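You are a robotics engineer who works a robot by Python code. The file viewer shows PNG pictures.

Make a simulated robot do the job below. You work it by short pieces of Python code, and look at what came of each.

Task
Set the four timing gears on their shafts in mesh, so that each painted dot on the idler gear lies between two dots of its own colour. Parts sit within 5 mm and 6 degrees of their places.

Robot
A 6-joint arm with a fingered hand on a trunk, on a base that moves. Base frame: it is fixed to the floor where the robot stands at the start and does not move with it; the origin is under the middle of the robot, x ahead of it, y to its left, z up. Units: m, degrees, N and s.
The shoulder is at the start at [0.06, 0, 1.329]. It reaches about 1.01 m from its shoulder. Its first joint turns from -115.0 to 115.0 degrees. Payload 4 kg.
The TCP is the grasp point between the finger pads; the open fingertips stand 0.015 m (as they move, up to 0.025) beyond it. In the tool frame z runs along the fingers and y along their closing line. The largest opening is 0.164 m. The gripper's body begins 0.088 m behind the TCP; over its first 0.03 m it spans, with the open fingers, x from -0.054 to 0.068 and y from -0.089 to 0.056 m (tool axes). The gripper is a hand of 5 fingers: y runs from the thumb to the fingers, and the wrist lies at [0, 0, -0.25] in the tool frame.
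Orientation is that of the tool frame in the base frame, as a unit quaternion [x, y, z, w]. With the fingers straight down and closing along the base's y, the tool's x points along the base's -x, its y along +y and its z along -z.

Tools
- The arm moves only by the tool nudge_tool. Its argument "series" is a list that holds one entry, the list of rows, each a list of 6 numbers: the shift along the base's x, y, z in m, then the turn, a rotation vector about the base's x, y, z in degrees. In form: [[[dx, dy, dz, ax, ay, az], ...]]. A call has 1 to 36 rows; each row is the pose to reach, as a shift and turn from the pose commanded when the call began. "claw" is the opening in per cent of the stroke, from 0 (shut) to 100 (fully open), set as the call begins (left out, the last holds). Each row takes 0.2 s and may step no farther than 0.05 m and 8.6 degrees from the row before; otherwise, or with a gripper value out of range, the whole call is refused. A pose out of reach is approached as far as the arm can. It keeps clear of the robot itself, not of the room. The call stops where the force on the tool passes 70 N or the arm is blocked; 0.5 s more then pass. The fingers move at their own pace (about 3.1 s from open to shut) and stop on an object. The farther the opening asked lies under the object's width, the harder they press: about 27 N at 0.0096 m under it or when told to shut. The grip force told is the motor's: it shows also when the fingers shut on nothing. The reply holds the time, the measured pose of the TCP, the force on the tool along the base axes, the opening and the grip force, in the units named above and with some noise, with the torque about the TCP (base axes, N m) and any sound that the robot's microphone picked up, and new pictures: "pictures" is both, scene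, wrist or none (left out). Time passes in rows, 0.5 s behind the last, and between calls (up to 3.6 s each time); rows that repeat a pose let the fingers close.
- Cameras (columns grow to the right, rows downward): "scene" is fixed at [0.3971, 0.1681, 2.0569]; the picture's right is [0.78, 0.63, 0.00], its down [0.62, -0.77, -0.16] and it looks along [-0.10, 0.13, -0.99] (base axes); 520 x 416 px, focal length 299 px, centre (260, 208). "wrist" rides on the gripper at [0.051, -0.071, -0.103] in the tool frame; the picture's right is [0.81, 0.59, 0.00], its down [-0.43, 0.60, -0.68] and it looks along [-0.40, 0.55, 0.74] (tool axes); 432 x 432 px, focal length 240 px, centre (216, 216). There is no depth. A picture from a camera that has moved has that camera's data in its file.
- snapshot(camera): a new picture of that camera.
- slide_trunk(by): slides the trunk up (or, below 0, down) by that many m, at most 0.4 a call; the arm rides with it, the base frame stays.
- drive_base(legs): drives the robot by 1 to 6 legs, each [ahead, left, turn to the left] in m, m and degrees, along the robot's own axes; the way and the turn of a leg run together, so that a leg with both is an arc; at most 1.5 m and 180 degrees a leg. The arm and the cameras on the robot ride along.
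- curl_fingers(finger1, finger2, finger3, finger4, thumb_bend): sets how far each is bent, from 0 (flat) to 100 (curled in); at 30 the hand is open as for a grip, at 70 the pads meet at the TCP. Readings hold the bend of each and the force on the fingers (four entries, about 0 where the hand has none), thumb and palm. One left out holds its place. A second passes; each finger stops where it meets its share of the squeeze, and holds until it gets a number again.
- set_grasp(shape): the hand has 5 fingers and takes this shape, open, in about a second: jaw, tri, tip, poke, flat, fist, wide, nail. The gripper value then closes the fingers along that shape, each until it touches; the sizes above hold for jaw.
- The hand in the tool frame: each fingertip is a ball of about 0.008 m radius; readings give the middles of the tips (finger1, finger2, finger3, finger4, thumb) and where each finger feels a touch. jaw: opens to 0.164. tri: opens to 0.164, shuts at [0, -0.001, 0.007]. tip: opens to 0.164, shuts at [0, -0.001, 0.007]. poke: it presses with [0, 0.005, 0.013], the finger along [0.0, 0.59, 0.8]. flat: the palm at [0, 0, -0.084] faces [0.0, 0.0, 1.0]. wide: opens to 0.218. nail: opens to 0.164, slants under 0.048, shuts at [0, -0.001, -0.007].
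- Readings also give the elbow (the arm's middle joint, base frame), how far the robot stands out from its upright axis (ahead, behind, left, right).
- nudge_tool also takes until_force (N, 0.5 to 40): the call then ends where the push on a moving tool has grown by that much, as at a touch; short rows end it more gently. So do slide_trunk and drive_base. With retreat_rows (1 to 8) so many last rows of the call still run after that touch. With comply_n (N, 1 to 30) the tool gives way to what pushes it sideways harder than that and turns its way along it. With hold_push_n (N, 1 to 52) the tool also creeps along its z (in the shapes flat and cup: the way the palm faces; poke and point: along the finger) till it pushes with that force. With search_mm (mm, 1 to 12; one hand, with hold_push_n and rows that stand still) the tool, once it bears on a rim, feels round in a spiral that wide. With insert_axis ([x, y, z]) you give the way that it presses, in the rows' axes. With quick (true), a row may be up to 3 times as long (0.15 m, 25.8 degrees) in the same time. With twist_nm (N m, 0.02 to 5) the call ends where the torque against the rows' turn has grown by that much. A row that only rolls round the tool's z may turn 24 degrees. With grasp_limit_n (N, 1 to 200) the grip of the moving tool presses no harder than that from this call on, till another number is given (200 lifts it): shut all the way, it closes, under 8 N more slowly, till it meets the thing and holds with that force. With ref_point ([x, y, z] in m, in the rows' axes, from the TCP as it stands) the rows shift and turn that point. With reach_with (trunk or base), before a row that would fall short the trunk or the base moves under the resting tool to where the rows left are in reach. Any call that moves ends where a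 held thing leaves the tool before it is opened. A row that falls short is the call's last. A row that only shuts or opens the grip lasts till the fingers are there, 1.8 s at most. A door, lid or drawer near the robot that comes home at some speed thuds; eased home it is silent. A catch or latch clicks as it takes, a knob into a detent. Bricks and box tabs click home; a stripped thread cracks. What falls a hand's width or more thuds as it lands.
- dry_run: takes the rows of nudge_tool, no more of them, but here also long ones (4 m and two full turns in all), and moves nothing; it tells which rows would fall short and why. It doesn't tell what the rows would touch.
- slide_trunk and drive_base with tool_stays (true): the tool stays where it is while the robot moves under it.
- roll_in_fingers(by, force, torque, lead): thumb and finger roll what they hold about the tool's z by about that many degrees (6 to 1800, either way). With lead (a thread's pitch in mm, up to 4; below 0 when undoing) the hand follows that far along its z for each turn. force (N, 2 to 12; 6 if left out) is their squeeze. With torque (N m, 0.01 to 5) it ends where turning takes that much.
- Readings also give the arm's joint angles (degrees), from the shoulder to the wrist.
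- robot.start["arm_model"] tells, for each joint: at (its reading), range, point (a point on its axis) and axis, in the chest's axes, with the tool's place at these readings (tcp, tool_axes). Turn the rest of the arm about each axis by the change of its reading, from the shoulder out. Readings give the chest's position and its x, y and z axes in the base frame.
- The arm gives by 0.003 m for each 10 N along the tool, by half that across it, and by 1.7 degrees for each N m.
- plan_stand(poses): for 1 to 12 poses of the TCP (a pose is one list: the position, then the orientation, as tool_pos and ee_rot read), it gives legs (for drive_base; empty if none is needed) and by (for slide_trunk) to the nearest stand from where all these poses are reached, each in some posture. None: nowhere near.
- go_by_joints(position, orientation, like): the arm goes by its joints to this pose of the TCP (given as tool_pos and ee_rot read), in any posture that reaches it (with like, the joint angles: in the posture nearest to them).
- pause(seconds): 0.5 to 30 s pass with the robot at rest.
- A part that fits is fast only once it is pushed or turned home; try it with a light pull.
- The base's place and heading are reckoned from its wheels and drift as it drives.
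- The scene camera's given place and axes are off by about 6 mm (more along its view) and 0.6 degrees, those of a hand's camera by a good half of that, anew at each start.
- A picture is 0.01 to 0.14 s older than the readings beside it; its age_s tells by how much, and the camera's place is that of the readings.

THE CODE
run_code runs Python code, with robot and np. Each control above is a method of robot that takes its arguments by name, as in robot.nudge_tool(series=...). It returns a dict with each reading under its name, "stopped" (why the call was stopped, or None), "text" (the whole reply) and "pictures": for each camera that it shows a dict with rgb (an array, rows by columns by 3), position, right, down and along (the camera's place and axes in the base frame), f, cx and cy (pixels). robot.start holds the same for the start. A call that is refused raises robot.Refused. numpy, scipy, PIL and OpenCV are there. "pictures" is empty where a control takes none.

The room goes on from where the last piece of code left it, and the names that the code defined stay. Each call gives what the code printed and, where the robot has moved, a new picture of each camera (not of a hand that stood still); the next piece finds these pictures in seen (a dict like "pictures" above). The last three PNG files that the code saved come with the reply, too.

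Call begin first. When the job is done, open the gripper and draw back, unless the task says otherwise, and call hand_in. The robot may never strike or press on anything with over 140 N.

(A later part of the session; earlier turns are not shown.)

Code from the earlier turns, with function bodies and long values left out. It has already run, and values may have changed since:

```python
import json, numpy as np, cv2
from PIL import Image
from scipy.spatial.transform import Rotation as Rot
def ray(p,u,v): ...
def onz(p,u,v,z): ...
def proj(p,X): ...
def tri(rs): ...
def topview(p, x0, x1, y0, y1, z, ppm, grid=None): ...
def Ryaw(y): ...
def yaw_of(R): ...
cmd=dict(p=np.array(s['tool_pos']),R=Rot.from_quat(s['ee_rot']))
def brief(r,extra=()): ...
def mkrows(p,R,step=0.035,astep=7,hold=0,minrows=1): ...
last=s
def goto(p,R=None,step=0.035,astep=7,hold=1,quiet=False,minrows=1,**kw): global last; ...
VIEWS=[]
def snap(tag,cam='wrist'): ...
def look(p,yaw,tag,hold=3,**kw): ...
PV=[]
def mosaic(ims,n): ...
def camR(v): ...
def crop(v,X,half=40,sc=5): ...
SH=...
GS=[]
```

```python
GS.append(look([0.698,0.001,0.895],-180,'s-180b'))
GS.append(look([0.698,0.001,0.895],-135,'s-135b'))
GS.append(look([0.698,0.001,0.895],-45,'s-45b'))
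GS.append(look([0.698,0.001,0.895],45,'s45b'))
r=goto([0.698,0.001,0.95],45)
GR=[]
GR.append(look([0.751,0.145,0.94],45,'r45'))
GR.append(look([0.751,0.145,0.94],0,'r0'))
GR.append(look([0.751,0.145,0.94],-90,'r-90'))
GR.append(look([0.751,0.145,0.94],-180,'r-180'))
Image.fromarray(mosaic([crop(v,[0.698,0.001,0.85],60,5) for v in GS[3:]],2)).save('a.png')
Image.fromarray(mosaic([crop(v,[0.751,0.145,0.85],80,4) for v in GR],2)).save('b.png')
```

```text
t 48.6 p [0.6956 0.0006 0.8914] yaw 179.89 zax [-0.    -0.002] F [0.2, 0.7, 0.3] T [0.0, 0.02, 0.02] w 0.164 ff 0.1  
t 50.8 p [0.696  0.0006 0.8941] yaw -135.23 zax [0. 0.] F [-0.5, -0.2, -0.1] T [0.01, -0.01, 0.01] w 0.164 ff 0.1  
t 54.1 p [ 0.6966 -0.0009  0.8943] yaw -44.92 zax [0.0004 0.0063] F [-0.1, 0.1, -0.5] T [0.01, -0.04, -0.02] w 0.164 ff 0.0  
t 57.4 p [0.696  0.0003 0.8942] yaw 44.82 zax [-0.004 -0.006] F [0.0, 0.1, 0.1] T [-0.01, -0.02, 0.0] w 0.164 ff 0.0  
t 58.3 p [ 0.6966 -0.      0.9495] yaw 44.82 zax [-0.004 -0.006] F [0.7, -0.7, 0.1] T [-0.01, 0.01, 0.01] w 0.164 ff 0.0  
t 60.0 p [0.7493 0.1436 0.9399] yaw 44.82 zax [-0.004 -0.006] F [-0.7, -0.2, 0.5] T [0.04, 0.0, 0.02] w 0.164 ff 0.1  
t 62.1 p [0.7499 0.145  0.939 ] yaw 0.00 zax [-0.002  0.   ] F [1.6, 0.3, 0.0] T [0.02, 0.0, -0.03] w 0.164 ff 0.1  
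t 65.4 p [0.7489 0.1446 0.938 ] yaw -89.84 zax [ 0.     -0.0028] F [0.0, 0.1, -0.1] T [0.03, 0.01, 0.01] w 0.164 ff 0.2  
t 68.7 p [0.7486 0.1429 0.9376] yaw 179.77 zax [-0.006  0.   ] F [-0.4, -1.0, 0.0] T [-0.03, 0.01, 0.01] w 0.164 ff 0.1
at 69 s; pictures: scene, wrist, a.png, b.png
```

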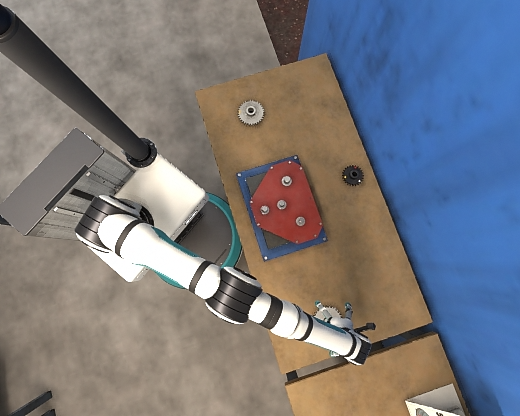

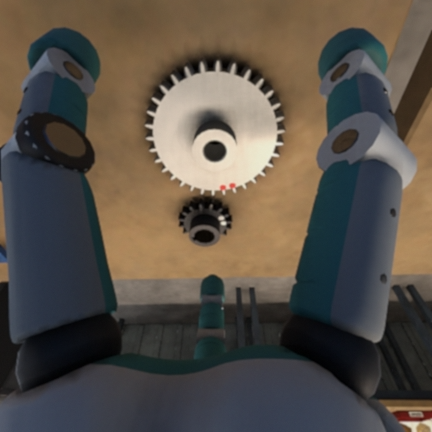

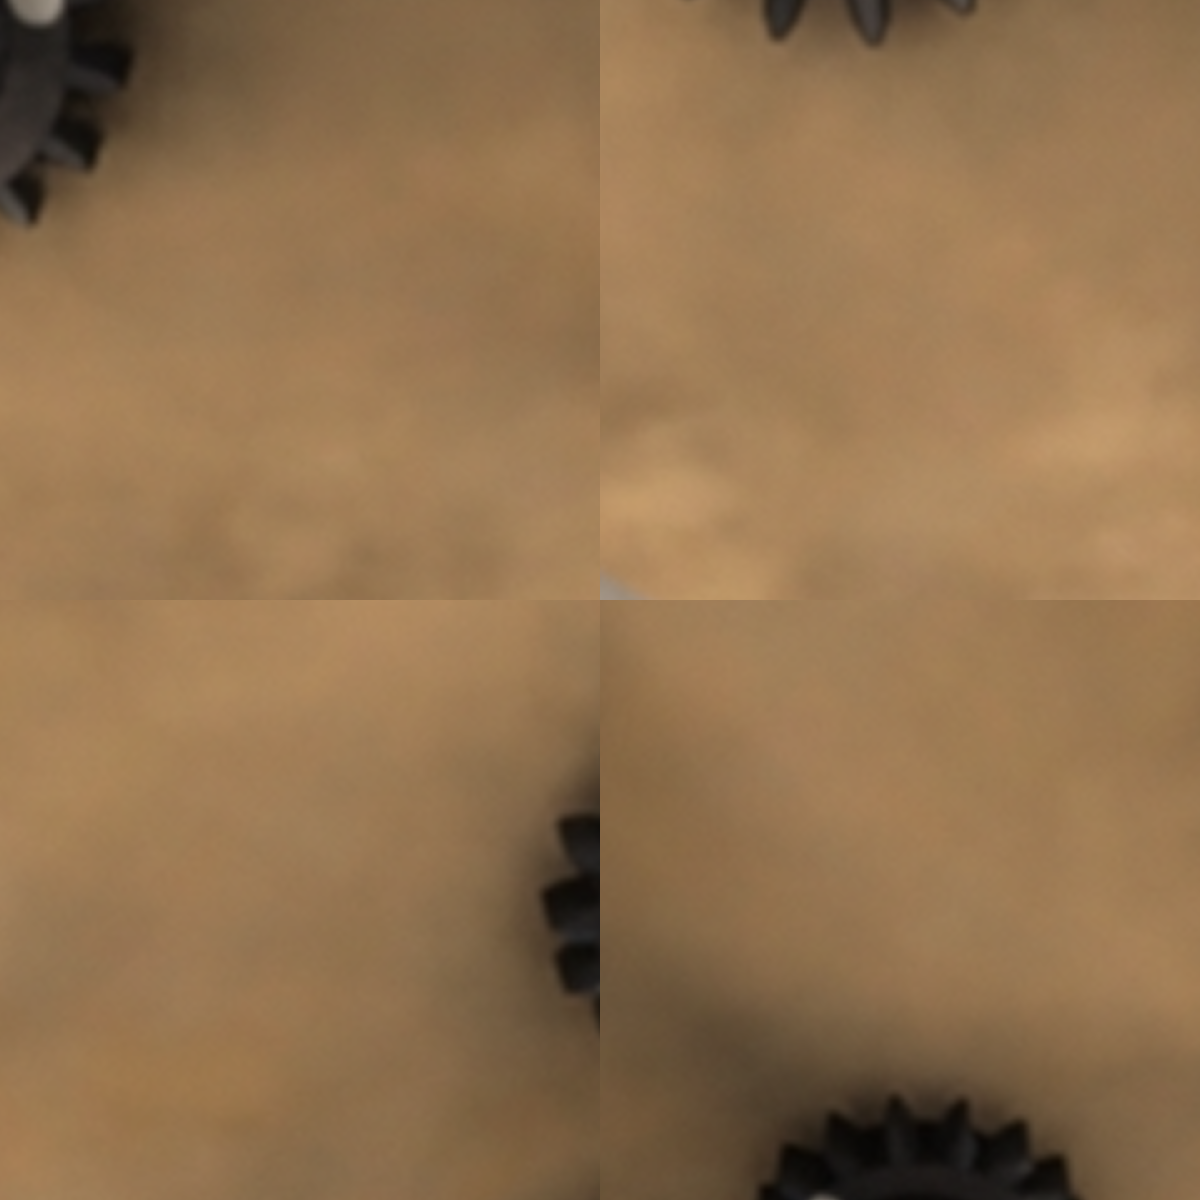

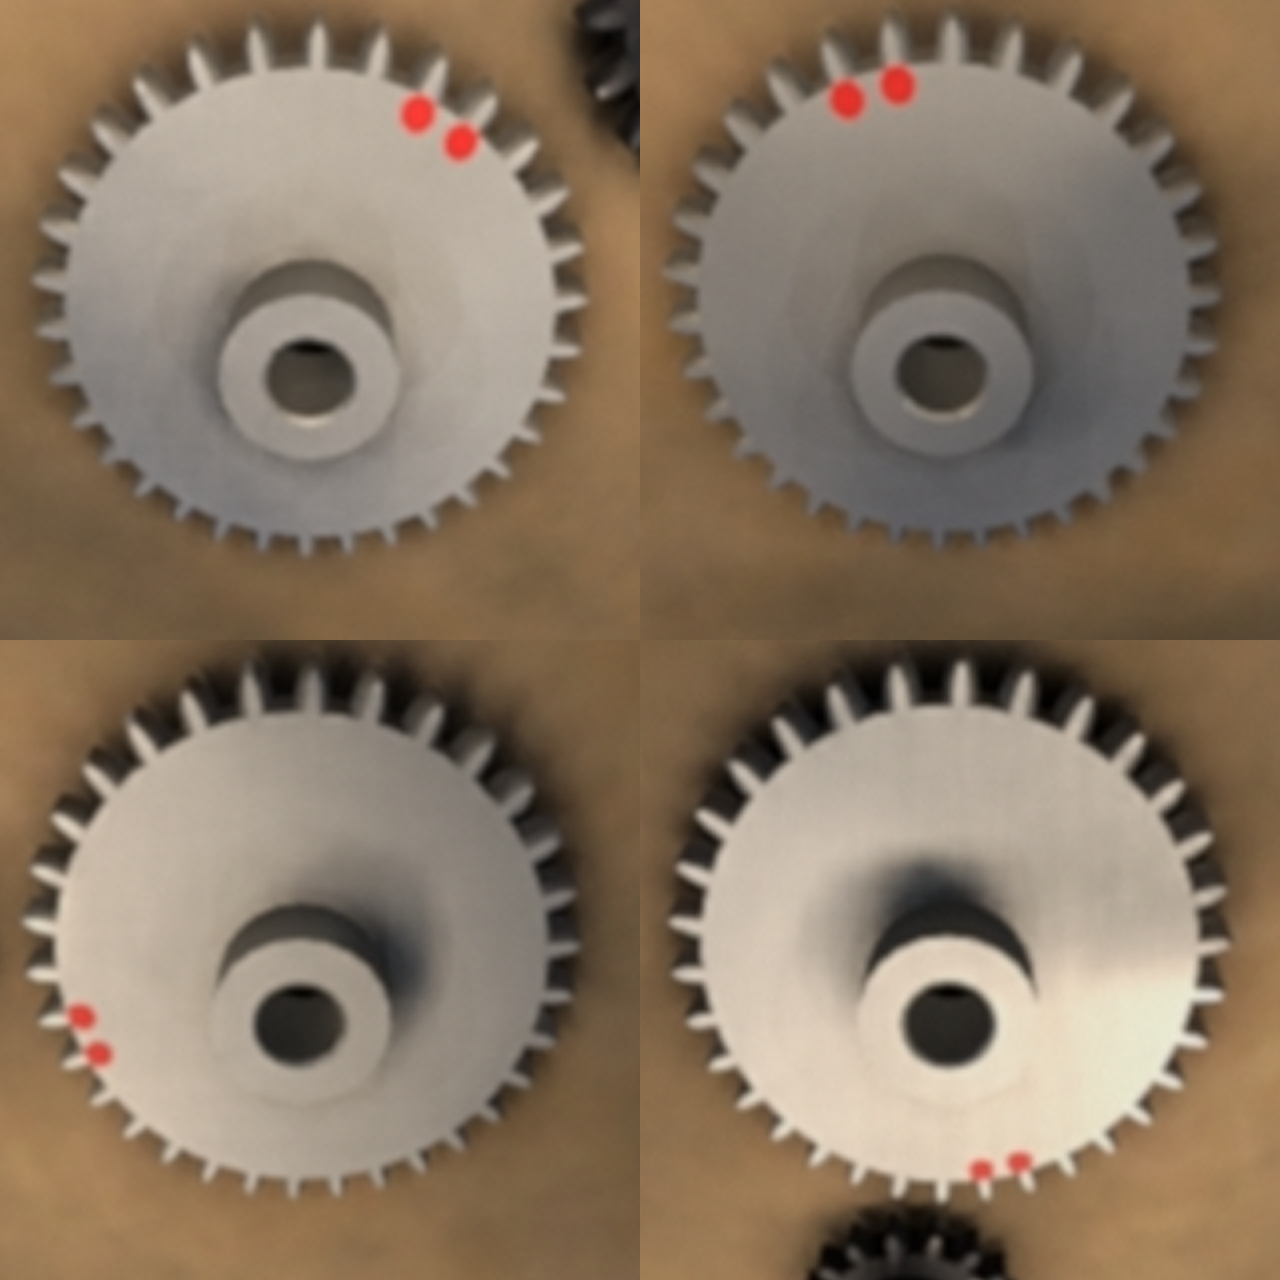

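```python
Image.fromarray(mosaic([v['rgb'] for v in GS[2:]]+[GR[3]['rgb']],3)).save('a.png')
for v in GS+GR: print(v['tag'],v['position'],v['along'],proj(v,[0.698,0.001,0.85]),v['age_s'])
```

```text
s0 [ 0.6473 -0.072   1.0336] [ 0.3921  0.5507 -0.7369] [216.875  143.9574] 0.035
s-90 [0.6264 0.0501 1.032 ] [ 0.5483 -0.3947 -0.7374] [218.3178 142.6101] 0.026
s-180 [0.7471 0.07   1.0332] [-0.4016 -0.5463 -0.735 ] [217.8917 138.5086] 0.051
s-180b [0.747  0.0707 0.9949] [-0.3987 -0.549  -0.7346] [217.9186 163.7479] 0.048
s-135b [0.6827 0.0874 0.9984] [ 0.1045 -0.6708 -0.7343] [218.6572 164.2369] 0.042
s-45b [ 0.6101 -0.0159  0.9975] [ 0.6703  0.1117 -0.7336] [218.6704 166.8212] 0.033
s45b [ 0.71   -0.0859  0.9969] [-0.1082  0.6664 -0.7377] [212.6264 166.6212] 0.024
r45 [0.7638 0.0584 1.0419] [-0.107   0.6669 -0.7374] [ 374.7137 -141.649 ] 0.05
r0 [0.698  0.0733 1.0411] [ 0.3986  0.5479 -0.7355] [ 114.7649 -194.2336] 0.044
r-90 [0.6778 0.1955 1.0404] [ 0.5494 -0.4001 -0.7335] [ 63.411  180.4672] 0.035
r-180 [0.8018 0.2155 1.0413] [-0.4049 -0.5497 -0.7307] [250.8105 248.689 ] 0.027
at 69 s; pictures: a.png
```

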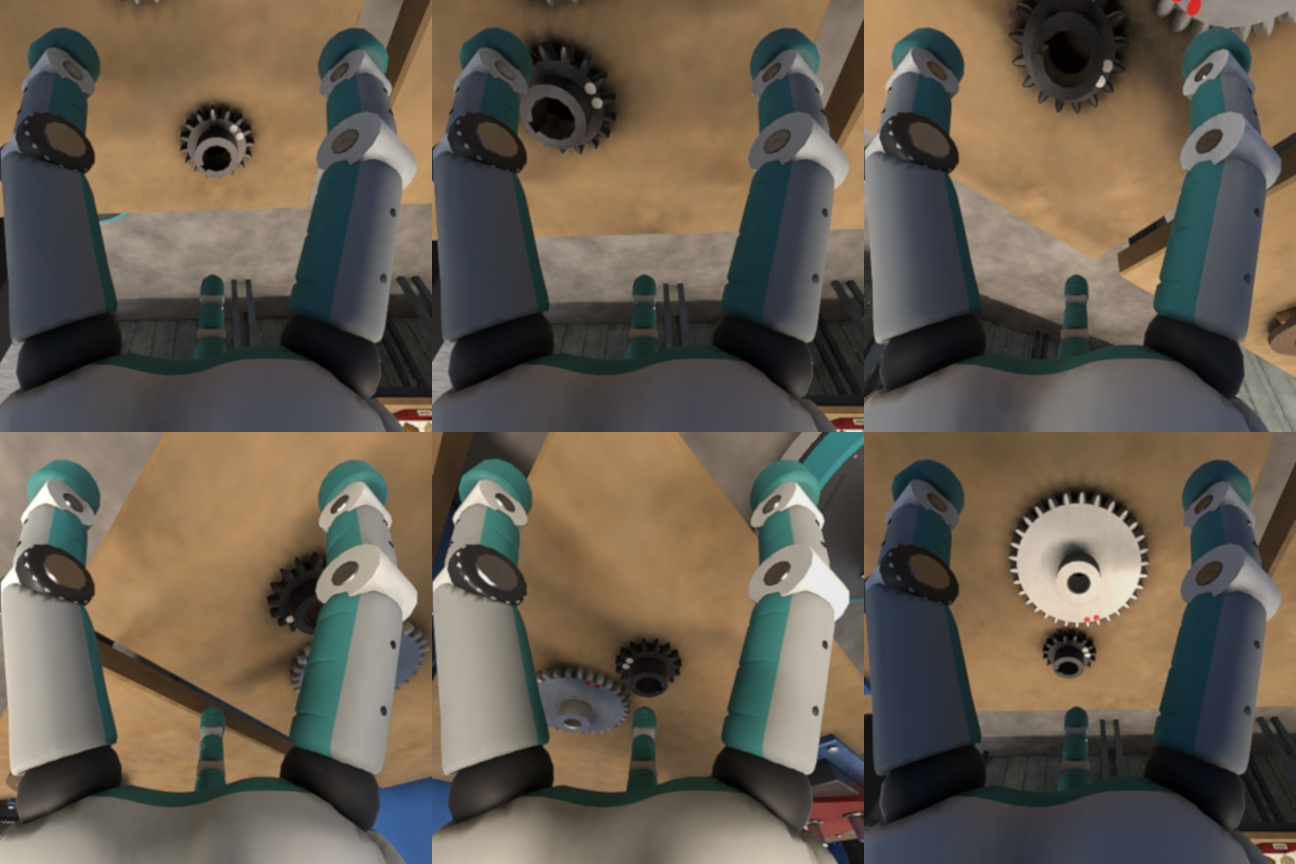

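```python
print(tri([ray(GS[3],548-432,116),ray(GS[4],1066-864,45),ray(GS[6],650-432,683-432),ray(GR[3],1067-864,667-432)]))
r=goto([0.70,0.20,1.05],-120)
r=goto([0.485,0.674,1.05],-120)
GI=[]
GI.append(look([0.485,0.674,0.925],-180,'i-180'))
GI.append(look([0.485,0.674,0.925],-90,'i-90'))
GI.append(look([0.485,0.674,0.925],0,'i0'))
GI.append(look([0.485,0.674,0.925],90,'i90'))
Image.fromarray(mosaic([crop(v,[0.485,0.674,0.85],80,4) for v in GI],2)).save('b.png')
```

```text
(array([0.6797, 0.0683, 0.8686]), [np.float64(0.004889331427179268), np.float64(0.0017891254245816978), np.float64(0.0037291013485323088), np.float64(0.0030036246394453507)])
t 71.3 p [0.6987 0.2003 1.0478] yaw -120.00 zax [ 0.003  -0.0052] F [0.3, -0.4, -0.2] T [0.02, -0.01, 0.01] w 0.164 ff 0.1  
t 74.8 p [0.5103 0.6172 1.0481] yaw -120.16 zax [0.0007 0.0027] F [-0.2, 0.6, 0.5] T [0.02, -0.03, 0.01] w 0.164 ff 0.0  
t 76.6 p [0.5084 0.6151 1.0137] yaw -136.67 zax [ 0.0045 -0.0004] F [-0.5, 0.2, 0.2] T [0.02, -0.05, 0.0] w 0.164 ff 0.0  
t 80.0 p [0.5084 0.6117 1.0134] yaw -46.77 zax [-0.0084  0.0058] F [-0.5, -0.8, 0.0] T [0.01, -0.02, 0.02] w 0.164 ff 0.0  
t 83.5 p [0.5087 0.6109 1.0132] yaw 43.33 zax [-0.0011 -0.0026] F [0.3, -0.7, -0.9] T [-0.03, 0.0, 0.0] w 0.164 ff 0.1  
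t 86.7 p [0.5082 0.6124 1.0138] yaw 132.97 zax [ 0.0025 -0.0142] F [-1.3, 0.0, -0.9] T [-0.02, 0.03, -0.01] w 0.164 ff 0.0
at 87 s; pictures: scene, wrist, b.png
```

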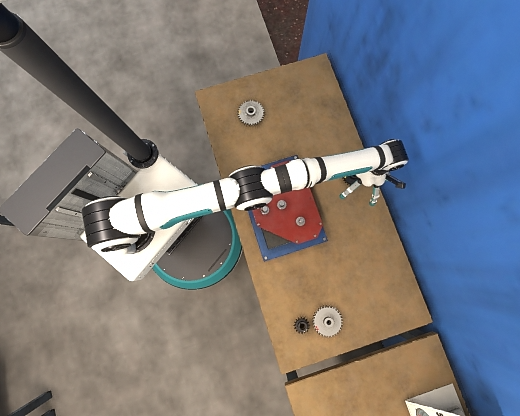

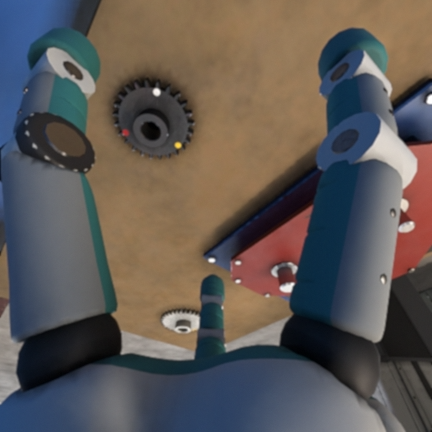

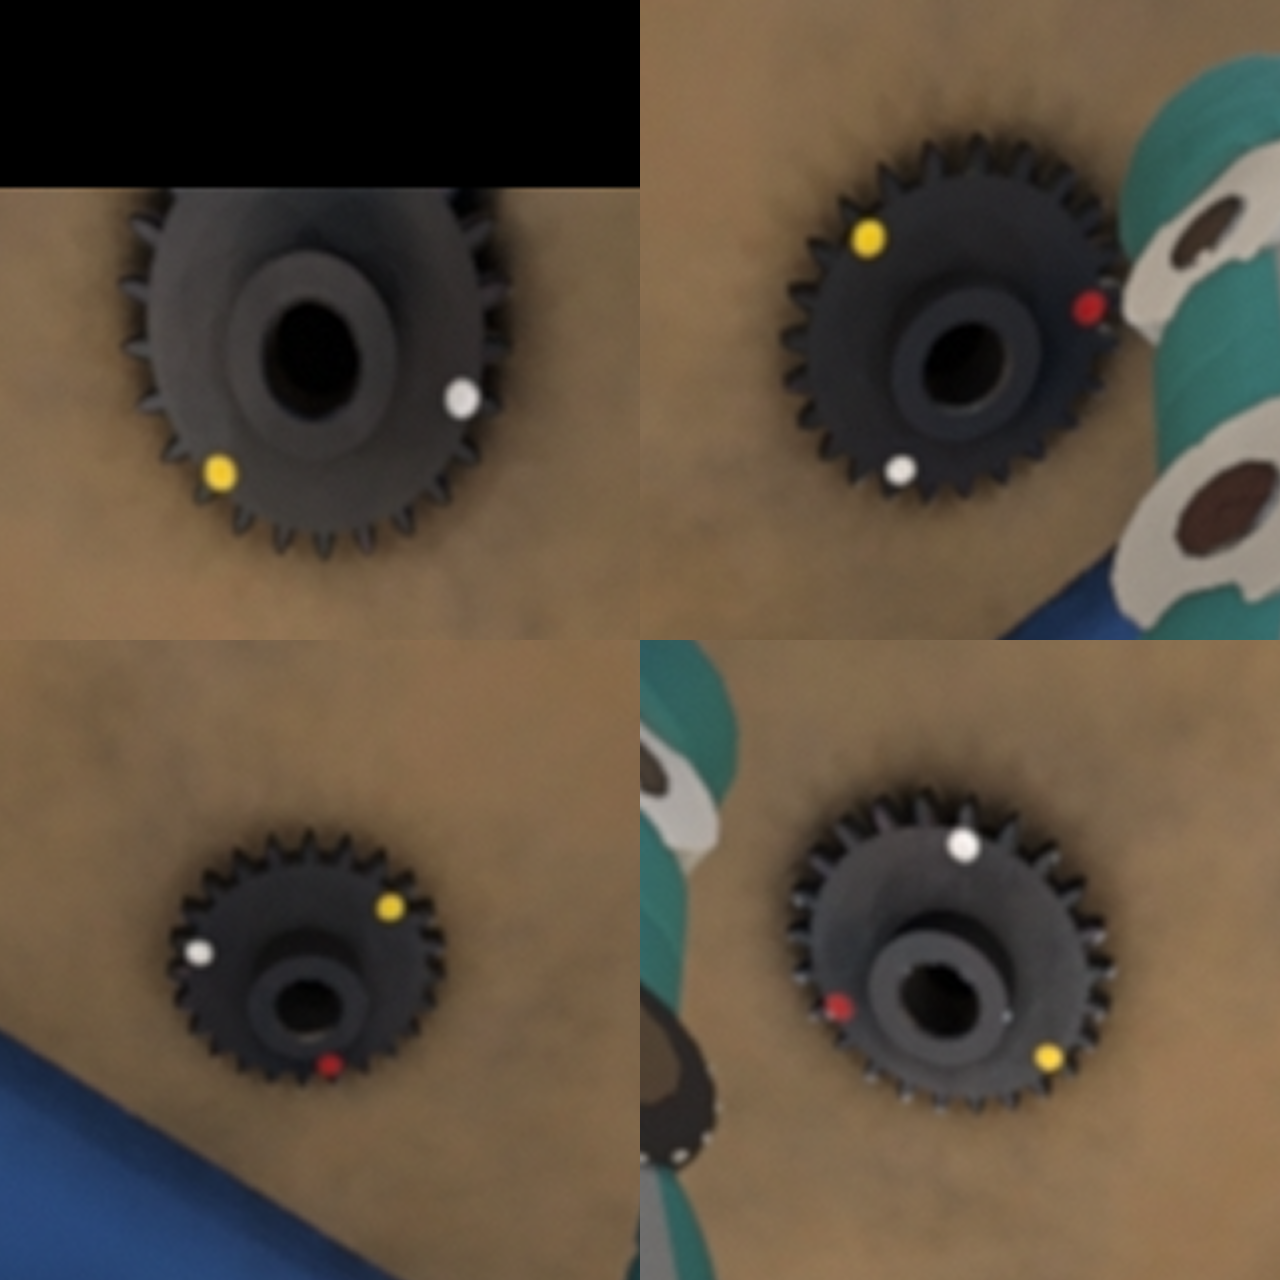

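```python
print(last['text'])
cmd['p']=np.array(last['tool_pos']);cmd['R']=Rot.from_quat(last['ee_rot'])
def goto(p,R=None,step=0.035,astep=7,hold=1,quiet=False,minrows=1,**kw):
    global last
    if R is None: R=cmd['R']
    elif not isinstance(R,Rot): R=Ryaw(R)
    rows=mkrows(p,R,step,astep,hold,minrows)
    r=robot.nudge_tool(series=[rows],**kw); last=r
    far=np.linalg.norm(np.array(r['tool_pos'])-p)>0.012 or (Rot.from_quat(r['ee_rot'])*R.inv()).magnitude()>np.radians(3)
    if r['stopped'] or far:
        cmd['p']=np.array(r['tool_pos']);cmd['R']=Rot.from_quat(r['ee_rot'])
        if far and not r['stopped']:
            print(r['text']); raise RuntimeError('fell short')
    else:
        cmd['p']=np.array(p,float);cmd['R']=R
    if not quiet: brief(r)
    return r
r=goto([0.45,0.40,1.08],45)
q=lambda y:list(Ryaw(y).as_quat())
poses=[[0.485,0.674,0.855]+q(0),[0.485,0.674,1.0]+q(0),[0.751,0.145,0.855]+q(0),[-0.021,0.623,0.855]+q(0),[0.298,0.321,0.92]+q(0),[0.298,0.321,1.02]+q(0)]
print(robot.plan_stand(poses=poses)['text'])
print(robot.dry_run(series=[mkrows([0.55,-0.25,1.08],Ryaw(45))])['text'])
```

```text
clock: 86.7
tool_pos: [0.5082, 0.6124, 1.0138]
ee_rot: [0.917, -0.399, 0.004, 0.006]
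wrist_force: [-1.3, 0.0, -0.9]
mean force: [-0.29, 0.08, -0.21]
torque: [-0.02, 0.03, -0.01]
width: 0.164
finger_force: 0.0
shape: jaw
bend: [30.0, 30.0, 30.0, 30.0, 30.0]
finger forces: [0.0, 0.0, 0.0, 0.0, 0.0, 0.0]
fingertips: [[0.086, -0.028, 0.0077], [0.0526, 0.0728, 0.0065], [-0.0539, 0.0726, 0.0074], [-0.0865, -0.0278, 0.0077], [0.0003, -0.09, 0.007]]
joint angles: [-54.0, 84.9, 0.0, 17.1, -0.6, 78.4, -169.0]
elbow: [0.268, 0.2877, 1.3109]
joints allow a turn about the tool's z of: [340.0, 0.0]
trunk travel left (down, up): [-0.849, 0.141]
robot x, y, heading: [-0.0009, 0.0015, 0.0]
stands out: [0.624, 0.308, 0.705, 0.308]
chest position: [0.0006, 0.0023, 1.3192]
chest axes: [[1.0, 0.0, -0.0007], [0.0, 1.0, -0.0016], [0.0007, 0.0016, 1.0]]
t 90.1 p [0.4505 0.3982 1.0792] yaw 45.18 zax [0.0063 0.0005] F [-0.1, 0.5, -0.4] T [-0.04, 0.0, -0.01] w 0.164 ff 0.1  
legs: [[0.0, 0.15, 0.0]]
by: -0.1
every row is in reach
fingertips at the last pose, as now bent (base frame): [[0.509, -0.33, 1.073], [0.461, -0.236, 1.073], [0.535, -0.16, 1.073], [0.63, -0.208, 1.074], [0.614, -0.313, 1.074]]
at 90 s; pictures: scene, wrist
```

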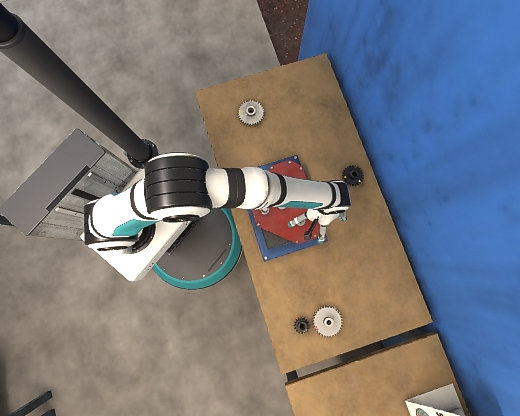

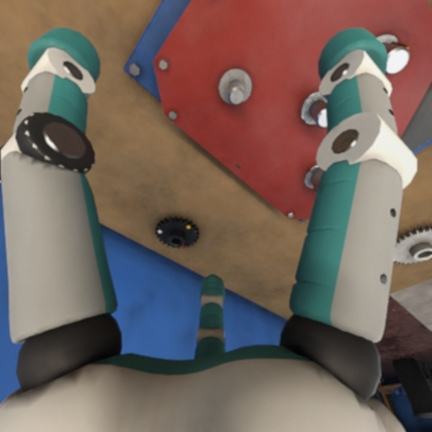

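```python
r=goto([0.50,-0.05,1.08],45)
r=goto([0.45,-0.35,1.05],45)
v=look([0.45,-0.35,0.84],45,'under')
Image.fromarray(np.rot90(v['rgb'],2)).resize((1080,1080),Image.BICUBIC).save('a.png')
```

```text
t 94.0 p [ 0.4989 -0.0502  1.0808] yaw 45.28 zax [0.0063 0.0005] F [0.8, 0.6, -0.5] T [0.0, -0.01, 0.02] w 0.164 ff 0.2  
clock: 96.2
tool_pos: [0.454, -0.3252, 1.0533]
ee_rot: [-0.381, 0.925, -0.006, -0.004]
wrist_force: [-0.4, 0.9, -0.1]
torque: [0.0, 0.0, -0.01]
width: 0.164
finger_force: 0.0
shape: jaw
bend: [30.0, 30.0, 30.0, 30.0, 30.0]
finger forces: [0.0, 0.0, 0.0, 0.0, 0.1, 0.0]
fingertips: [[0.086, -0.028, 0.0077], [0.0526, 0.0728, 0.0065], [-0.0539, 0.0726, 0.0074], [-0.0865, -0.0278, 0.0077], [0.0003, -0.09, 0.007]]
joint angles: [39.2, 32.8, 0.0, 108.1, -1.1, 38.6, -173.2]
elbow: [0.2353, -0.1408, 1.5911]
out of reach, approached as far as the arm can: row 9 (row 9: joint 6 at its end (1 is at the shoulder); short by 0.024 m and 1.0 degrees)
joints allow a turn about the tool's z of: [340.0, 0.0]
trunk travel left (down, up): [-0.849, 0.141]
robot x, y, heading: [-0.0009, 0.0015, 0.0]
stands out: [0.546, 0.308, 0.308, 0.44]
chest position: [-0.0001, -0.0002, 1.3176]
chest axes: [[1.0, 0.0, -0.0006], [0.0, 1.0, 0.0001], [0.0006, -0.0001, 1.0]]
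Traceback (most recent call last):
  File "code14", line 3, in <module>
    r=goto([0.45,-0.35,1.05],45)
  File "code13", line 14, in goto
    print(r['text']); raise RuntimeError('fell short')
                      ^^^^^^^^^^^^^^^^^^^^^^^^^^^^^^^^
RuntimeError: fell short
at 96 s; pictures: scene, wrist
```

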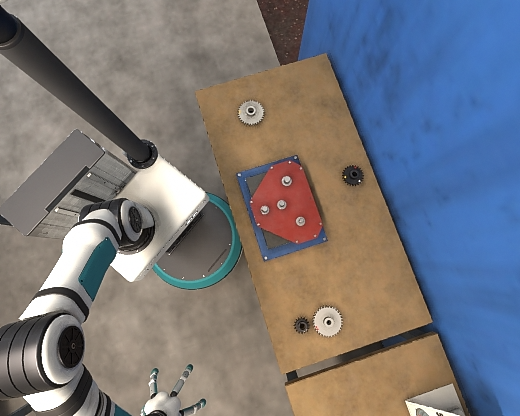

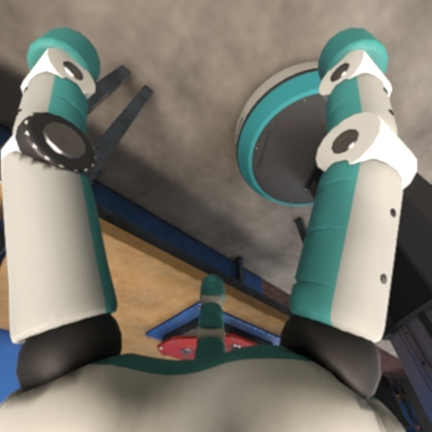

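```python
v=look([0.42,-0.32,0.93],36,'under')
Image.fromarray(np.rot90(v['rgb'],2)).resize((1080,1080),Image.BICUBIC).save('a.png')
print(last['joint angles'])
```

```text
t 97.8 p [ 0.422  -0.3189  0.9325] yaw 36.00 zax [-0.0045 -0.0057] F [-0.4, 0.1, 0.5] T [-0.01, -0.01, 0.04] w 0.164 ff 0.1  
[41.3, 46.0, 0.0, 109.8, -0.9, 24.2, -166.3]
at 98 s; pictures: scene, wrist, a.png
```

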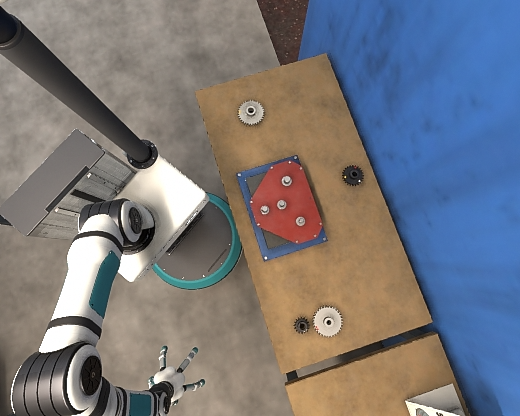

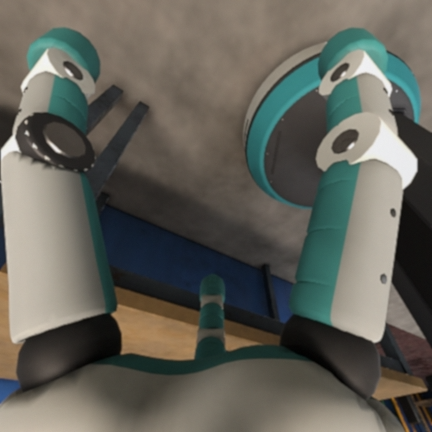

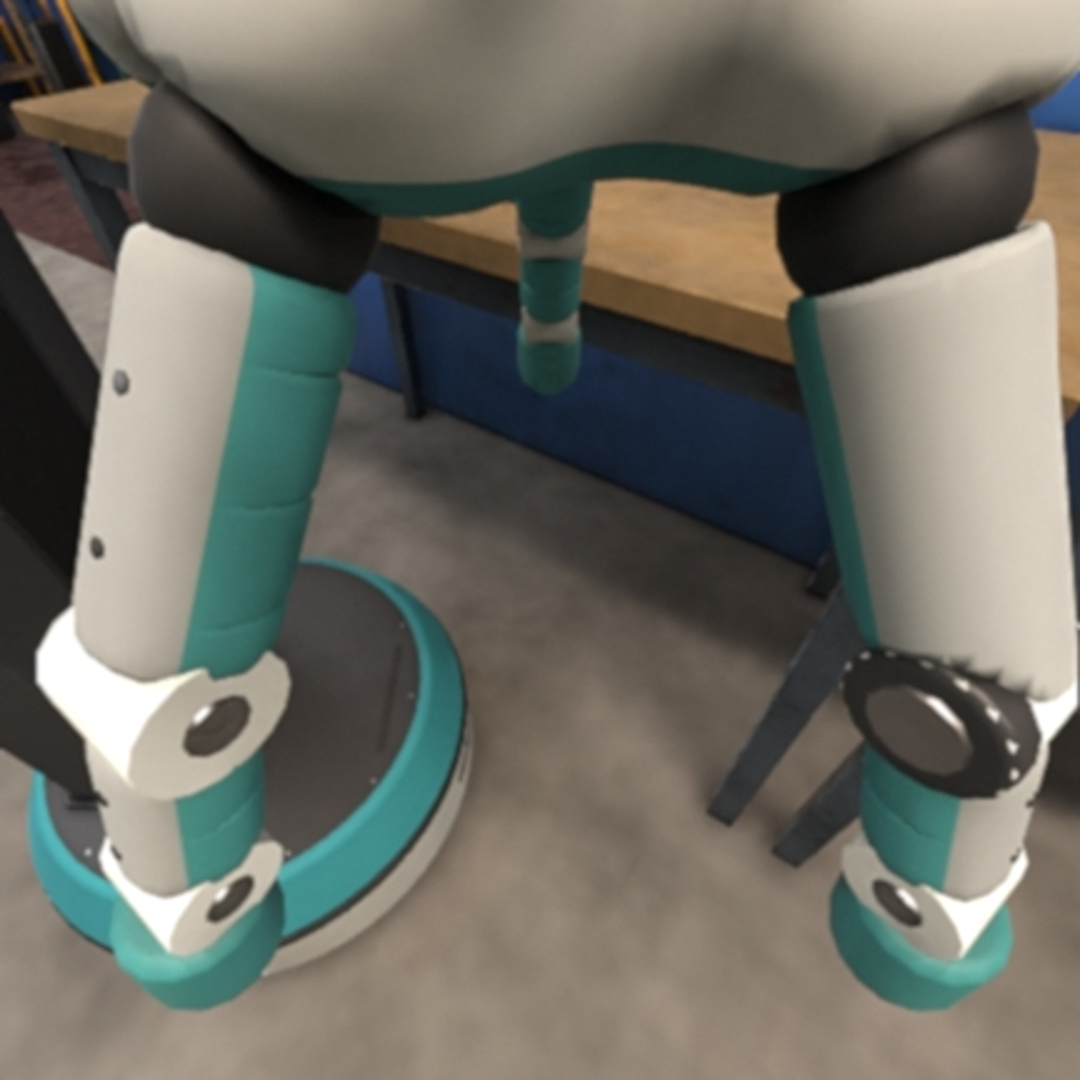

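```python
r=goto([0.44,-0.30,1.15],0)
r=goto([0.46,0.0,1.17],-45)
r=robot.drive_base(legs=[[0,0,56.8]]); print(r['text'])
r=robot.drive_base(legs=[[0.085,0,0]]); print(r['text']); last=r
cmd['p']=np.array(last['tool_pos']);cmd['R']=Rot.from_quat(last['ee_rot'])
print({k:v for k,v in r['pictures']['scene'].items() if k!='rgb'})
```

```text
t 99.6 p [ 0.4407 -0.3019  1.1491] yaw 0.11 zax [-0.008 -0.004] F [-0.4, -0.2, 0.1] T [0.01, -0.01, 0.0] w 0.164 ff 0.0  
t 102.1 p [ 0.4613 -0.0021  1.1683] yaw -45.18 zax [-0.0089 -0.0006] F [-0.5, 0.9, 0.2] T [-0.01, 0.01, 0.01] w 0.164 ff 0.0  
clock: 104.9
tool_pos: [0.2515, 0.3875, 1.1685]
ee_rot: [-0.104, 0.995, -0.004, -0.003]
wrist_force: [-0.1, 0.0, 0.1]
torque: [-0.01, 0.01, 0.02]
width: 0.164
finger_force: 0.2
shape: jaw
bend: [30.0, 30.0, 30.0, 30.0, 30.0]
finger forces: [0.0, 0.0, 0.1, 0.0, 0.0, 0.0]
fingertips: [[0.086, -0.028, 0.0077], [0.0526, 0.0728, 0.0065], [-0.0539, 0.0726, 0.0074], [-0.0865, -0.0278, 0.0077], [0.0003, -0.09, 0.007]]
joint angles: [0.4, 7.2, 0.0, 126.1, 0.1, 47.3, -45.3]
elbow: [0.079, 0.1215, 1.6679]
trunk travel left (down, up): [-0.849, 0.141]
robot x, y, heading: [-0.0002, 0.0009, 57.1]
stands out: [0.561, 0.336, 0.308, 0.319]
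chest position: [-0.0006, 0.0015, 1.3221]
chest axes: [[0.5426, 0.84, -0.0004], [-0.84, 0.5426, -0.0005], [-0.0002, 0.0006, 1.0]]
clock: 106.4
tool_pos: [0.2975, 0.4563, 1.1685]
ee_rot: [-0.104, 0.995, -0.003, -0.003]
wrist_force: [-0.5, -0.2, -0.2]
torque: [-0.01, 0.02, 0.01]
width: 0.164
finger_force: 0.1
shape: jaw
bend: [30.0, 30.0, 30.0, 30.0, 30.0]
finger forces: [0.0, 0.0, 0.0, 0.0, 0.0, 0.0]
fingertips: [[0.086, -0.028, 0.0077], [0.0526, 0.0728, 0.0065], [-0.0539, 0.0726, 0.0074], [-0.0865, -0.0278, 0.0077], [0.0003, -0.09, 0.007]]
joint angles: [0.4, 7.2, 0.0, 126.1, 0.1, 47.3, -45.4]
elbow: [0.122, 0.1877, 1.6678]
trunk travel left (down, up): [-0.849, 0.141]
robot x, y, heading: [0.0472, 0.0707, 57.0]
stands out: [0.561, 0.338, 0.308, 0.319]
chest position: [0.0449, 0.0702, 1.3212]
chest axes: [[0.5436, 0.8393, -0.0006], [-0.8393, 0.5436, -0.0004], [0.0, 0.0007, 1.0]]
{'position': array([0.3971, 0.1681, 2.0569]), 'right': array([0.7765, 0.6301, 0.    ]), 'down': array([ 0.6216, -0.766 , -0.1638]), 'along': array([-0.1032,  0.1272, -0.9865]), 'f': 299.3, 'cx': 260.0, 'cy': 208.0, 'age_s': 0.023}
at 106 s; pictures: scene, wrist
```

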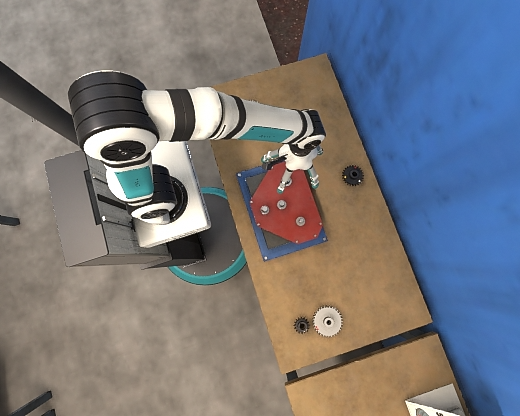

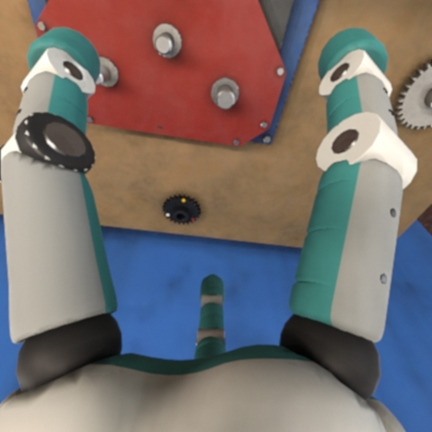

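```python
ims=[]
def claw(c,n=1,**kw):
    global last
    r=robot.nudge_tool(series=[[[0,0,0,0,0,0]]*n],claw=c,**kw); last=r; return r
r=goto([0.335,0.40,1.10],0)
for sh in ['jaw','tri']:
    r=robot.set_grasp(shape=sh); print(sh,r['width'],r['fingertips'])
    ims.append(snap('x')['rgb'])
    for c in [40,21]:
        r=claw(c,10,pictures='wrist'); print(sh,c,r['width'],r['bend'],r['fingertips']); ims.append(r['pictures']['wrist']['rgb'])
Image.fromarray(mosaic(ims,3)).save('a.png')
```

```text
t 107.6 p [0.3352 0.4019 1.0997] yaw 0.11 zax [-0.     0.002] F [0.0, -0.5, -0.1] T [-0.02, 0.02, 0.0] w 0.164 ff 0.0  
jaw 0.164 [[0.086, -0.028, 0.0077], [0.0526, 0.0728, 0.0065], [-0.0539, 0.0726, 0.0074], [-0.0865, -0.0278, 0.0077], [0.0003, -0.09, 0.007]]
jaw 40 0.0651 [54.0, 54.0, 54.0, 54.0, 54.0] [[0.04, -0.013, 0.0074], [0.0241, 0.0326, 0.0073], [-0.0234, 0.0329, 0.0074], [-0.0386, -0.0119, 0.0059], [-0.0005, -0.0414, 0.0072]]
jaw 21 0.0341 [62.0, 62.0, 62.0, 62.0, 62.0] [[0.0232, -0.0081, 0.0071], [0.0151, 0.0199, 0.0071], [-0.0146, 0.0201, 0.0053], [-0.0237, -0.0076, 0.0073], [0.0001, -0.0257, 0.0066]]
tri 0.1565 [[0.104, -0.0343, -0.005], [0.0523, 0.0718, 0.0079], [-0.0506, 0.0712, 0.0072], [-0.1021, -0.0342, -0.0035], [0.0004, -0.0891, 0.0072]]
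tri 40 0.0662 [0.0, 54.0, 54.0, 0.0, 54.0] [[0.1133, -0.0368, -0.011], [0.0248, 0.0328, 0.0068], [-0.0238, 0.0332, 0.0065], [-0.1117, -0.0361, -0.0103], [-0.0002, -0.0408, 0.0072]]
tri 21 0.0334 [0.0, 62.0, 62.0, 0.0, 62.0] [[0.1133, -0.0368, -0.011], [0.0145, 0.0196, 0.0078], [-0.0155, 0.0197, 0.0069], [-0.1103, -0.0361, -0.0082], [0.0007, -0.025, 0.007]]
at 123 s; pictures: scene, wrist, a.png
```

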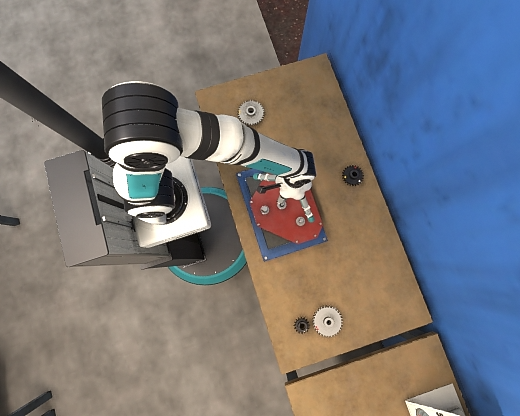

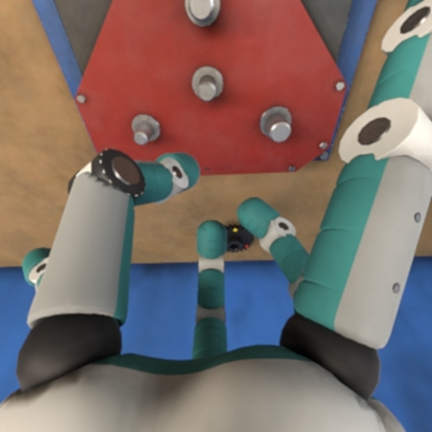

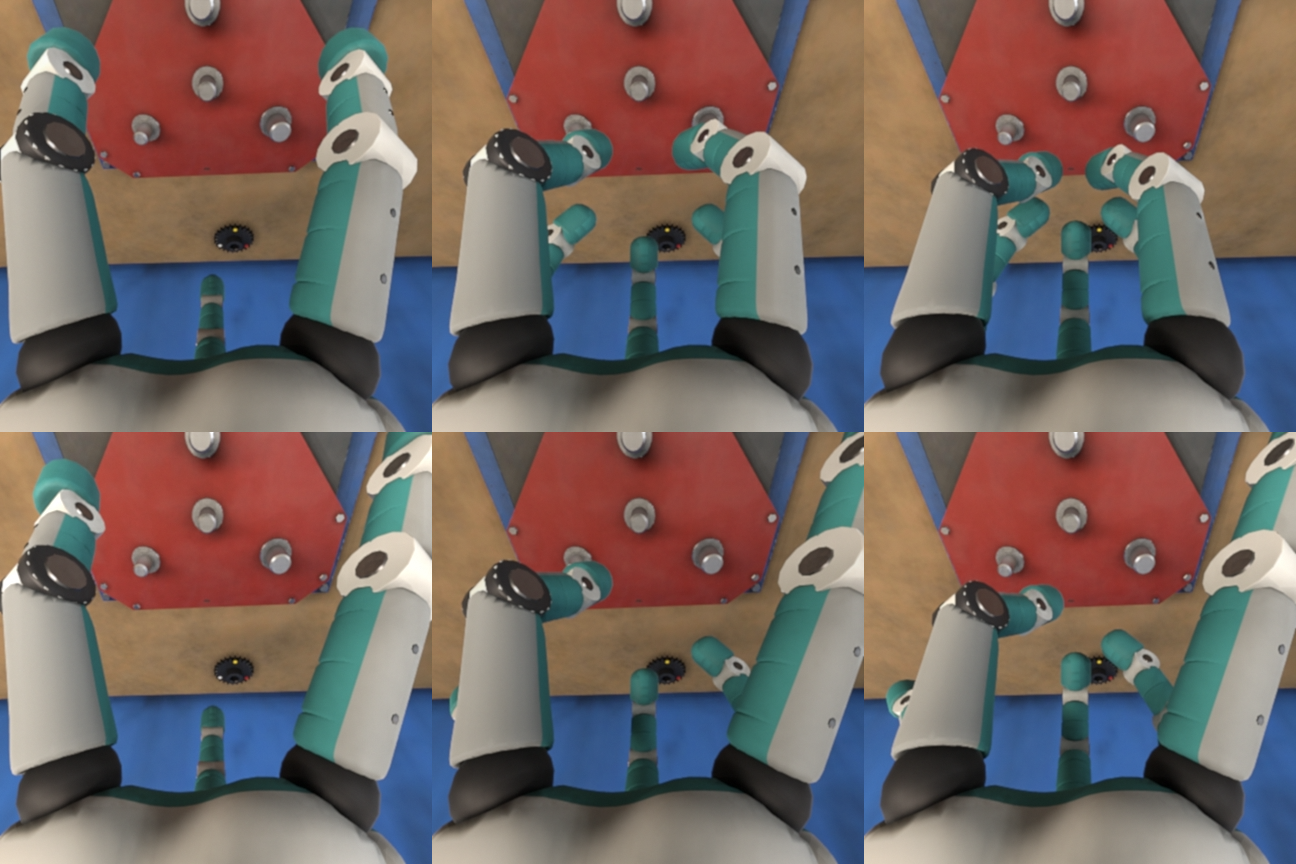

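```python
r=robot.set_grasp(shape='jaw'); r=claw(100,8)
PV=[]
PV.append(look([0.335,0.38,1.07],-170,'p'))
PV.append(look([0.335,0.38,1.05],-120,'p'))
PV.append(look([0.40,0.375,1.0],-120,'p'))
PV.append(look([0.428,0.372,0.985],-58,'pR'))
PV.append(look([0.36,0.375,1.04],-58,'p'))
PV.append(look([0.33,0.37,1.05],2,'p'))
PV.append(look([0.298,0.321,0.985],2,'pS'))
PV.append(look([0.334,0.377,0.985],2,'pI'))
PV.append(look([0.293,0.46,0.985],63,'pY'))
PV.append(look([0.32,0.41,1.04],63,'p'))
PV.append(look([0.32,0.38,1.04],115,'p'))
Image.fromarray(mosaic([v['rgb'] for v in PV],4)).save('a.png')
for v in PV:
    print(v['tag'],v['cmdR'].inv().apply(v['position']-v['cmdp']),(v['cmdR'].inv()*camR(v)).as_rotvec(degrees=True),v['tool_pos']-v['cmdp'],v['joints'])
```

```text
t 131.9 p [0.3363 0.3804 1.0709] yaw -169.90 zax [-0.0018 -0.0022] F [0.8, -0.3, -0.5] T [-0.03, 0.02, 0.01] w 0.1638 ff 0.0  
t 134.2 p [0.3348 0.3801 1.0497] yaw -119.84 zax [0.0017 0.001 ] F [-0.2, -0.3, -0.1] T [-0.03, 0.03, -0.01] w 0.1638 ff 0.1  
t 135.5 p [0.4007 0.3753 0.9994] yaw -119.84 zax [0.0017 0.001 ] F [0.1, 0.7, -0.6] T [-0.01, 0.05, 0.0] w 0.1638 ff 0.1  
t 138.0 p [0.429  0.3729 0.985 ] yaw -58.00 zax [0.0019 0.0035] F [-0.2, 0.2, -0.1] T [0.02, -0.03, 0.01] w 0.1638 ff 0.1  
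t 139.3 p [0.3606 0.3749 1.0415] yaw -58.15 zax [0.0019 0.0035] F [0.6, -0.4, 0.1] T [-0.02, -0.03, -0.03] w 0.1638 ff 0.1  
t 141.8 p [0.3308 0.3689 1.0496] yaw 2.06 zax [ 0.    -0.002] F [-0.1, 1.0, 0.1] T [0.02, -0.04, 0.0] w 0.1638 ff 0.1  
t 143.1 p [0.297  0.3212 0.9864] yaw 1.95 zax [ 0.004  -0.0019] F [-0.6, 0.1, -0.5] T [0.0, -0.01, -0.02] w 0.1638 ff 0.1  
t 144.4 p [0.3343 0.3772 0.9847] yaw 2.06 zax [ 0.002 -0.002] F [-0.4, -0.2, -0.1] T [-0.02, -0.02, 0.01] w 0.1638 ff 0.0  
t 146.9 p [0.2955 0.4596 0.9855] yaw 63.18 zax [ 0.0004 -0.0045] F [0.5, -0.3, 0.3] T [-0.04, 0.0, -0.03] w 0.1638 ff 0.1  
t 148.4 p [0.3211 0.4088 1.0415] yaw 63.09 zax [-0.0003 -0.0072] F [0.0, 0.5, 0.0] T [0.02, -0.03, 0.01] w 0.1638 ff 0.1  
t 150.7 p [0.3203 0.3797 1.0401] yaw 114.91 zax [0.0028 0.0006] F [-0.2, 0.3, 0.0] T [0.03, 0.04, 0.02] w 0.1638 ff 0.1  
p [ 0.0522 -0.0713 -0.1027] [-41.2621 -13.4881  34.2175] [0.0013 0.0004 0.0009] [12.0, 15.5, 0.0, 134.7, 0.1, 29.9, 125.0]
p [ 0.0502 -0.0706 -0.1029] [-41.1172 -13.2117  34.2323] [-0.0002  0.0001 -0.0003] [12.0, 18.5, 0.0, 134.9, 0.1, 26.5, 74.9]
p [ 0.0514 -0.0699 -0.1028] [-41.2149 -13.3245  34.1974] [ 0.0007  0.0003 -0.0006] [18.9, 30.9, 0.0, 125.7, 0.2, 23.3, 67.9]
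pR [ 0.0515 -0.0705 -0.1035] [-41.4143 -13.2779  34.3569] [0.001  0.0009 0.    ] [21.5, 34.7, 0.0, 121.6, 0.1, 23.5, 3.5]
p [ 0.0509 -0.0715 -0.1023] [-41.3227 -13.3742  34.3149] [ 0.0006 -0.0001  0.0015] [15.1, 21.5, 0.0, 132.2, 0.0, 26.0, 10.0]
p [ 0.0525 -0.0715 -0.1046] [-40.9989 -13.3875  34.1894] [ 0.0008 -0.0011 -0.0004] [12.4, 17.4, 0.0, 136.6, -0.2, 25.9, -47.3]
pS [ 0.0533 -0.0706 -0.1046] [-41.1976 -13.4882  34.2494] [-0.001   0.0002  0.0014] [14.5, 24.6, 0.0, 144.6, -0.5, 10.8, -49.0]
pI [ 0.0508 -0.0698 -0.1027] [-41.16   -13.486   34.1393] [ 0.0003  0.0002 -0.0003] [12.0, 29.6, 0.0, 133.4, -0.3, 17.0, -46.7]
pY [ 0.0488 -0.0716 -0.1039] [-41.05   -12.954   34.1443] [ 0.0025 -0.0004  0.0005] [-0.4, 32.5, 0.0, 126.4, -0.3, 21.4, -95.5]
p [ 0.0521 -0.0717 -0.1049] [-41.0388 -13.0203  34.2919] [ 0.0011 -0.0012  0.0015] [7.2, 21.4, 0.0, 132.5, -0.3, 26.5, -103.0]
p [ 0.0521 -0.0703 -0.1042] [-41.1508 -13.4622  34.4594] [ 0.0003 -0.0003  0.0001] [10.2, 19.1, 0.0, 136.5, 0.1, 24.3, -158.1]
at 151 s; pictures: scene, wrist, a.png
```

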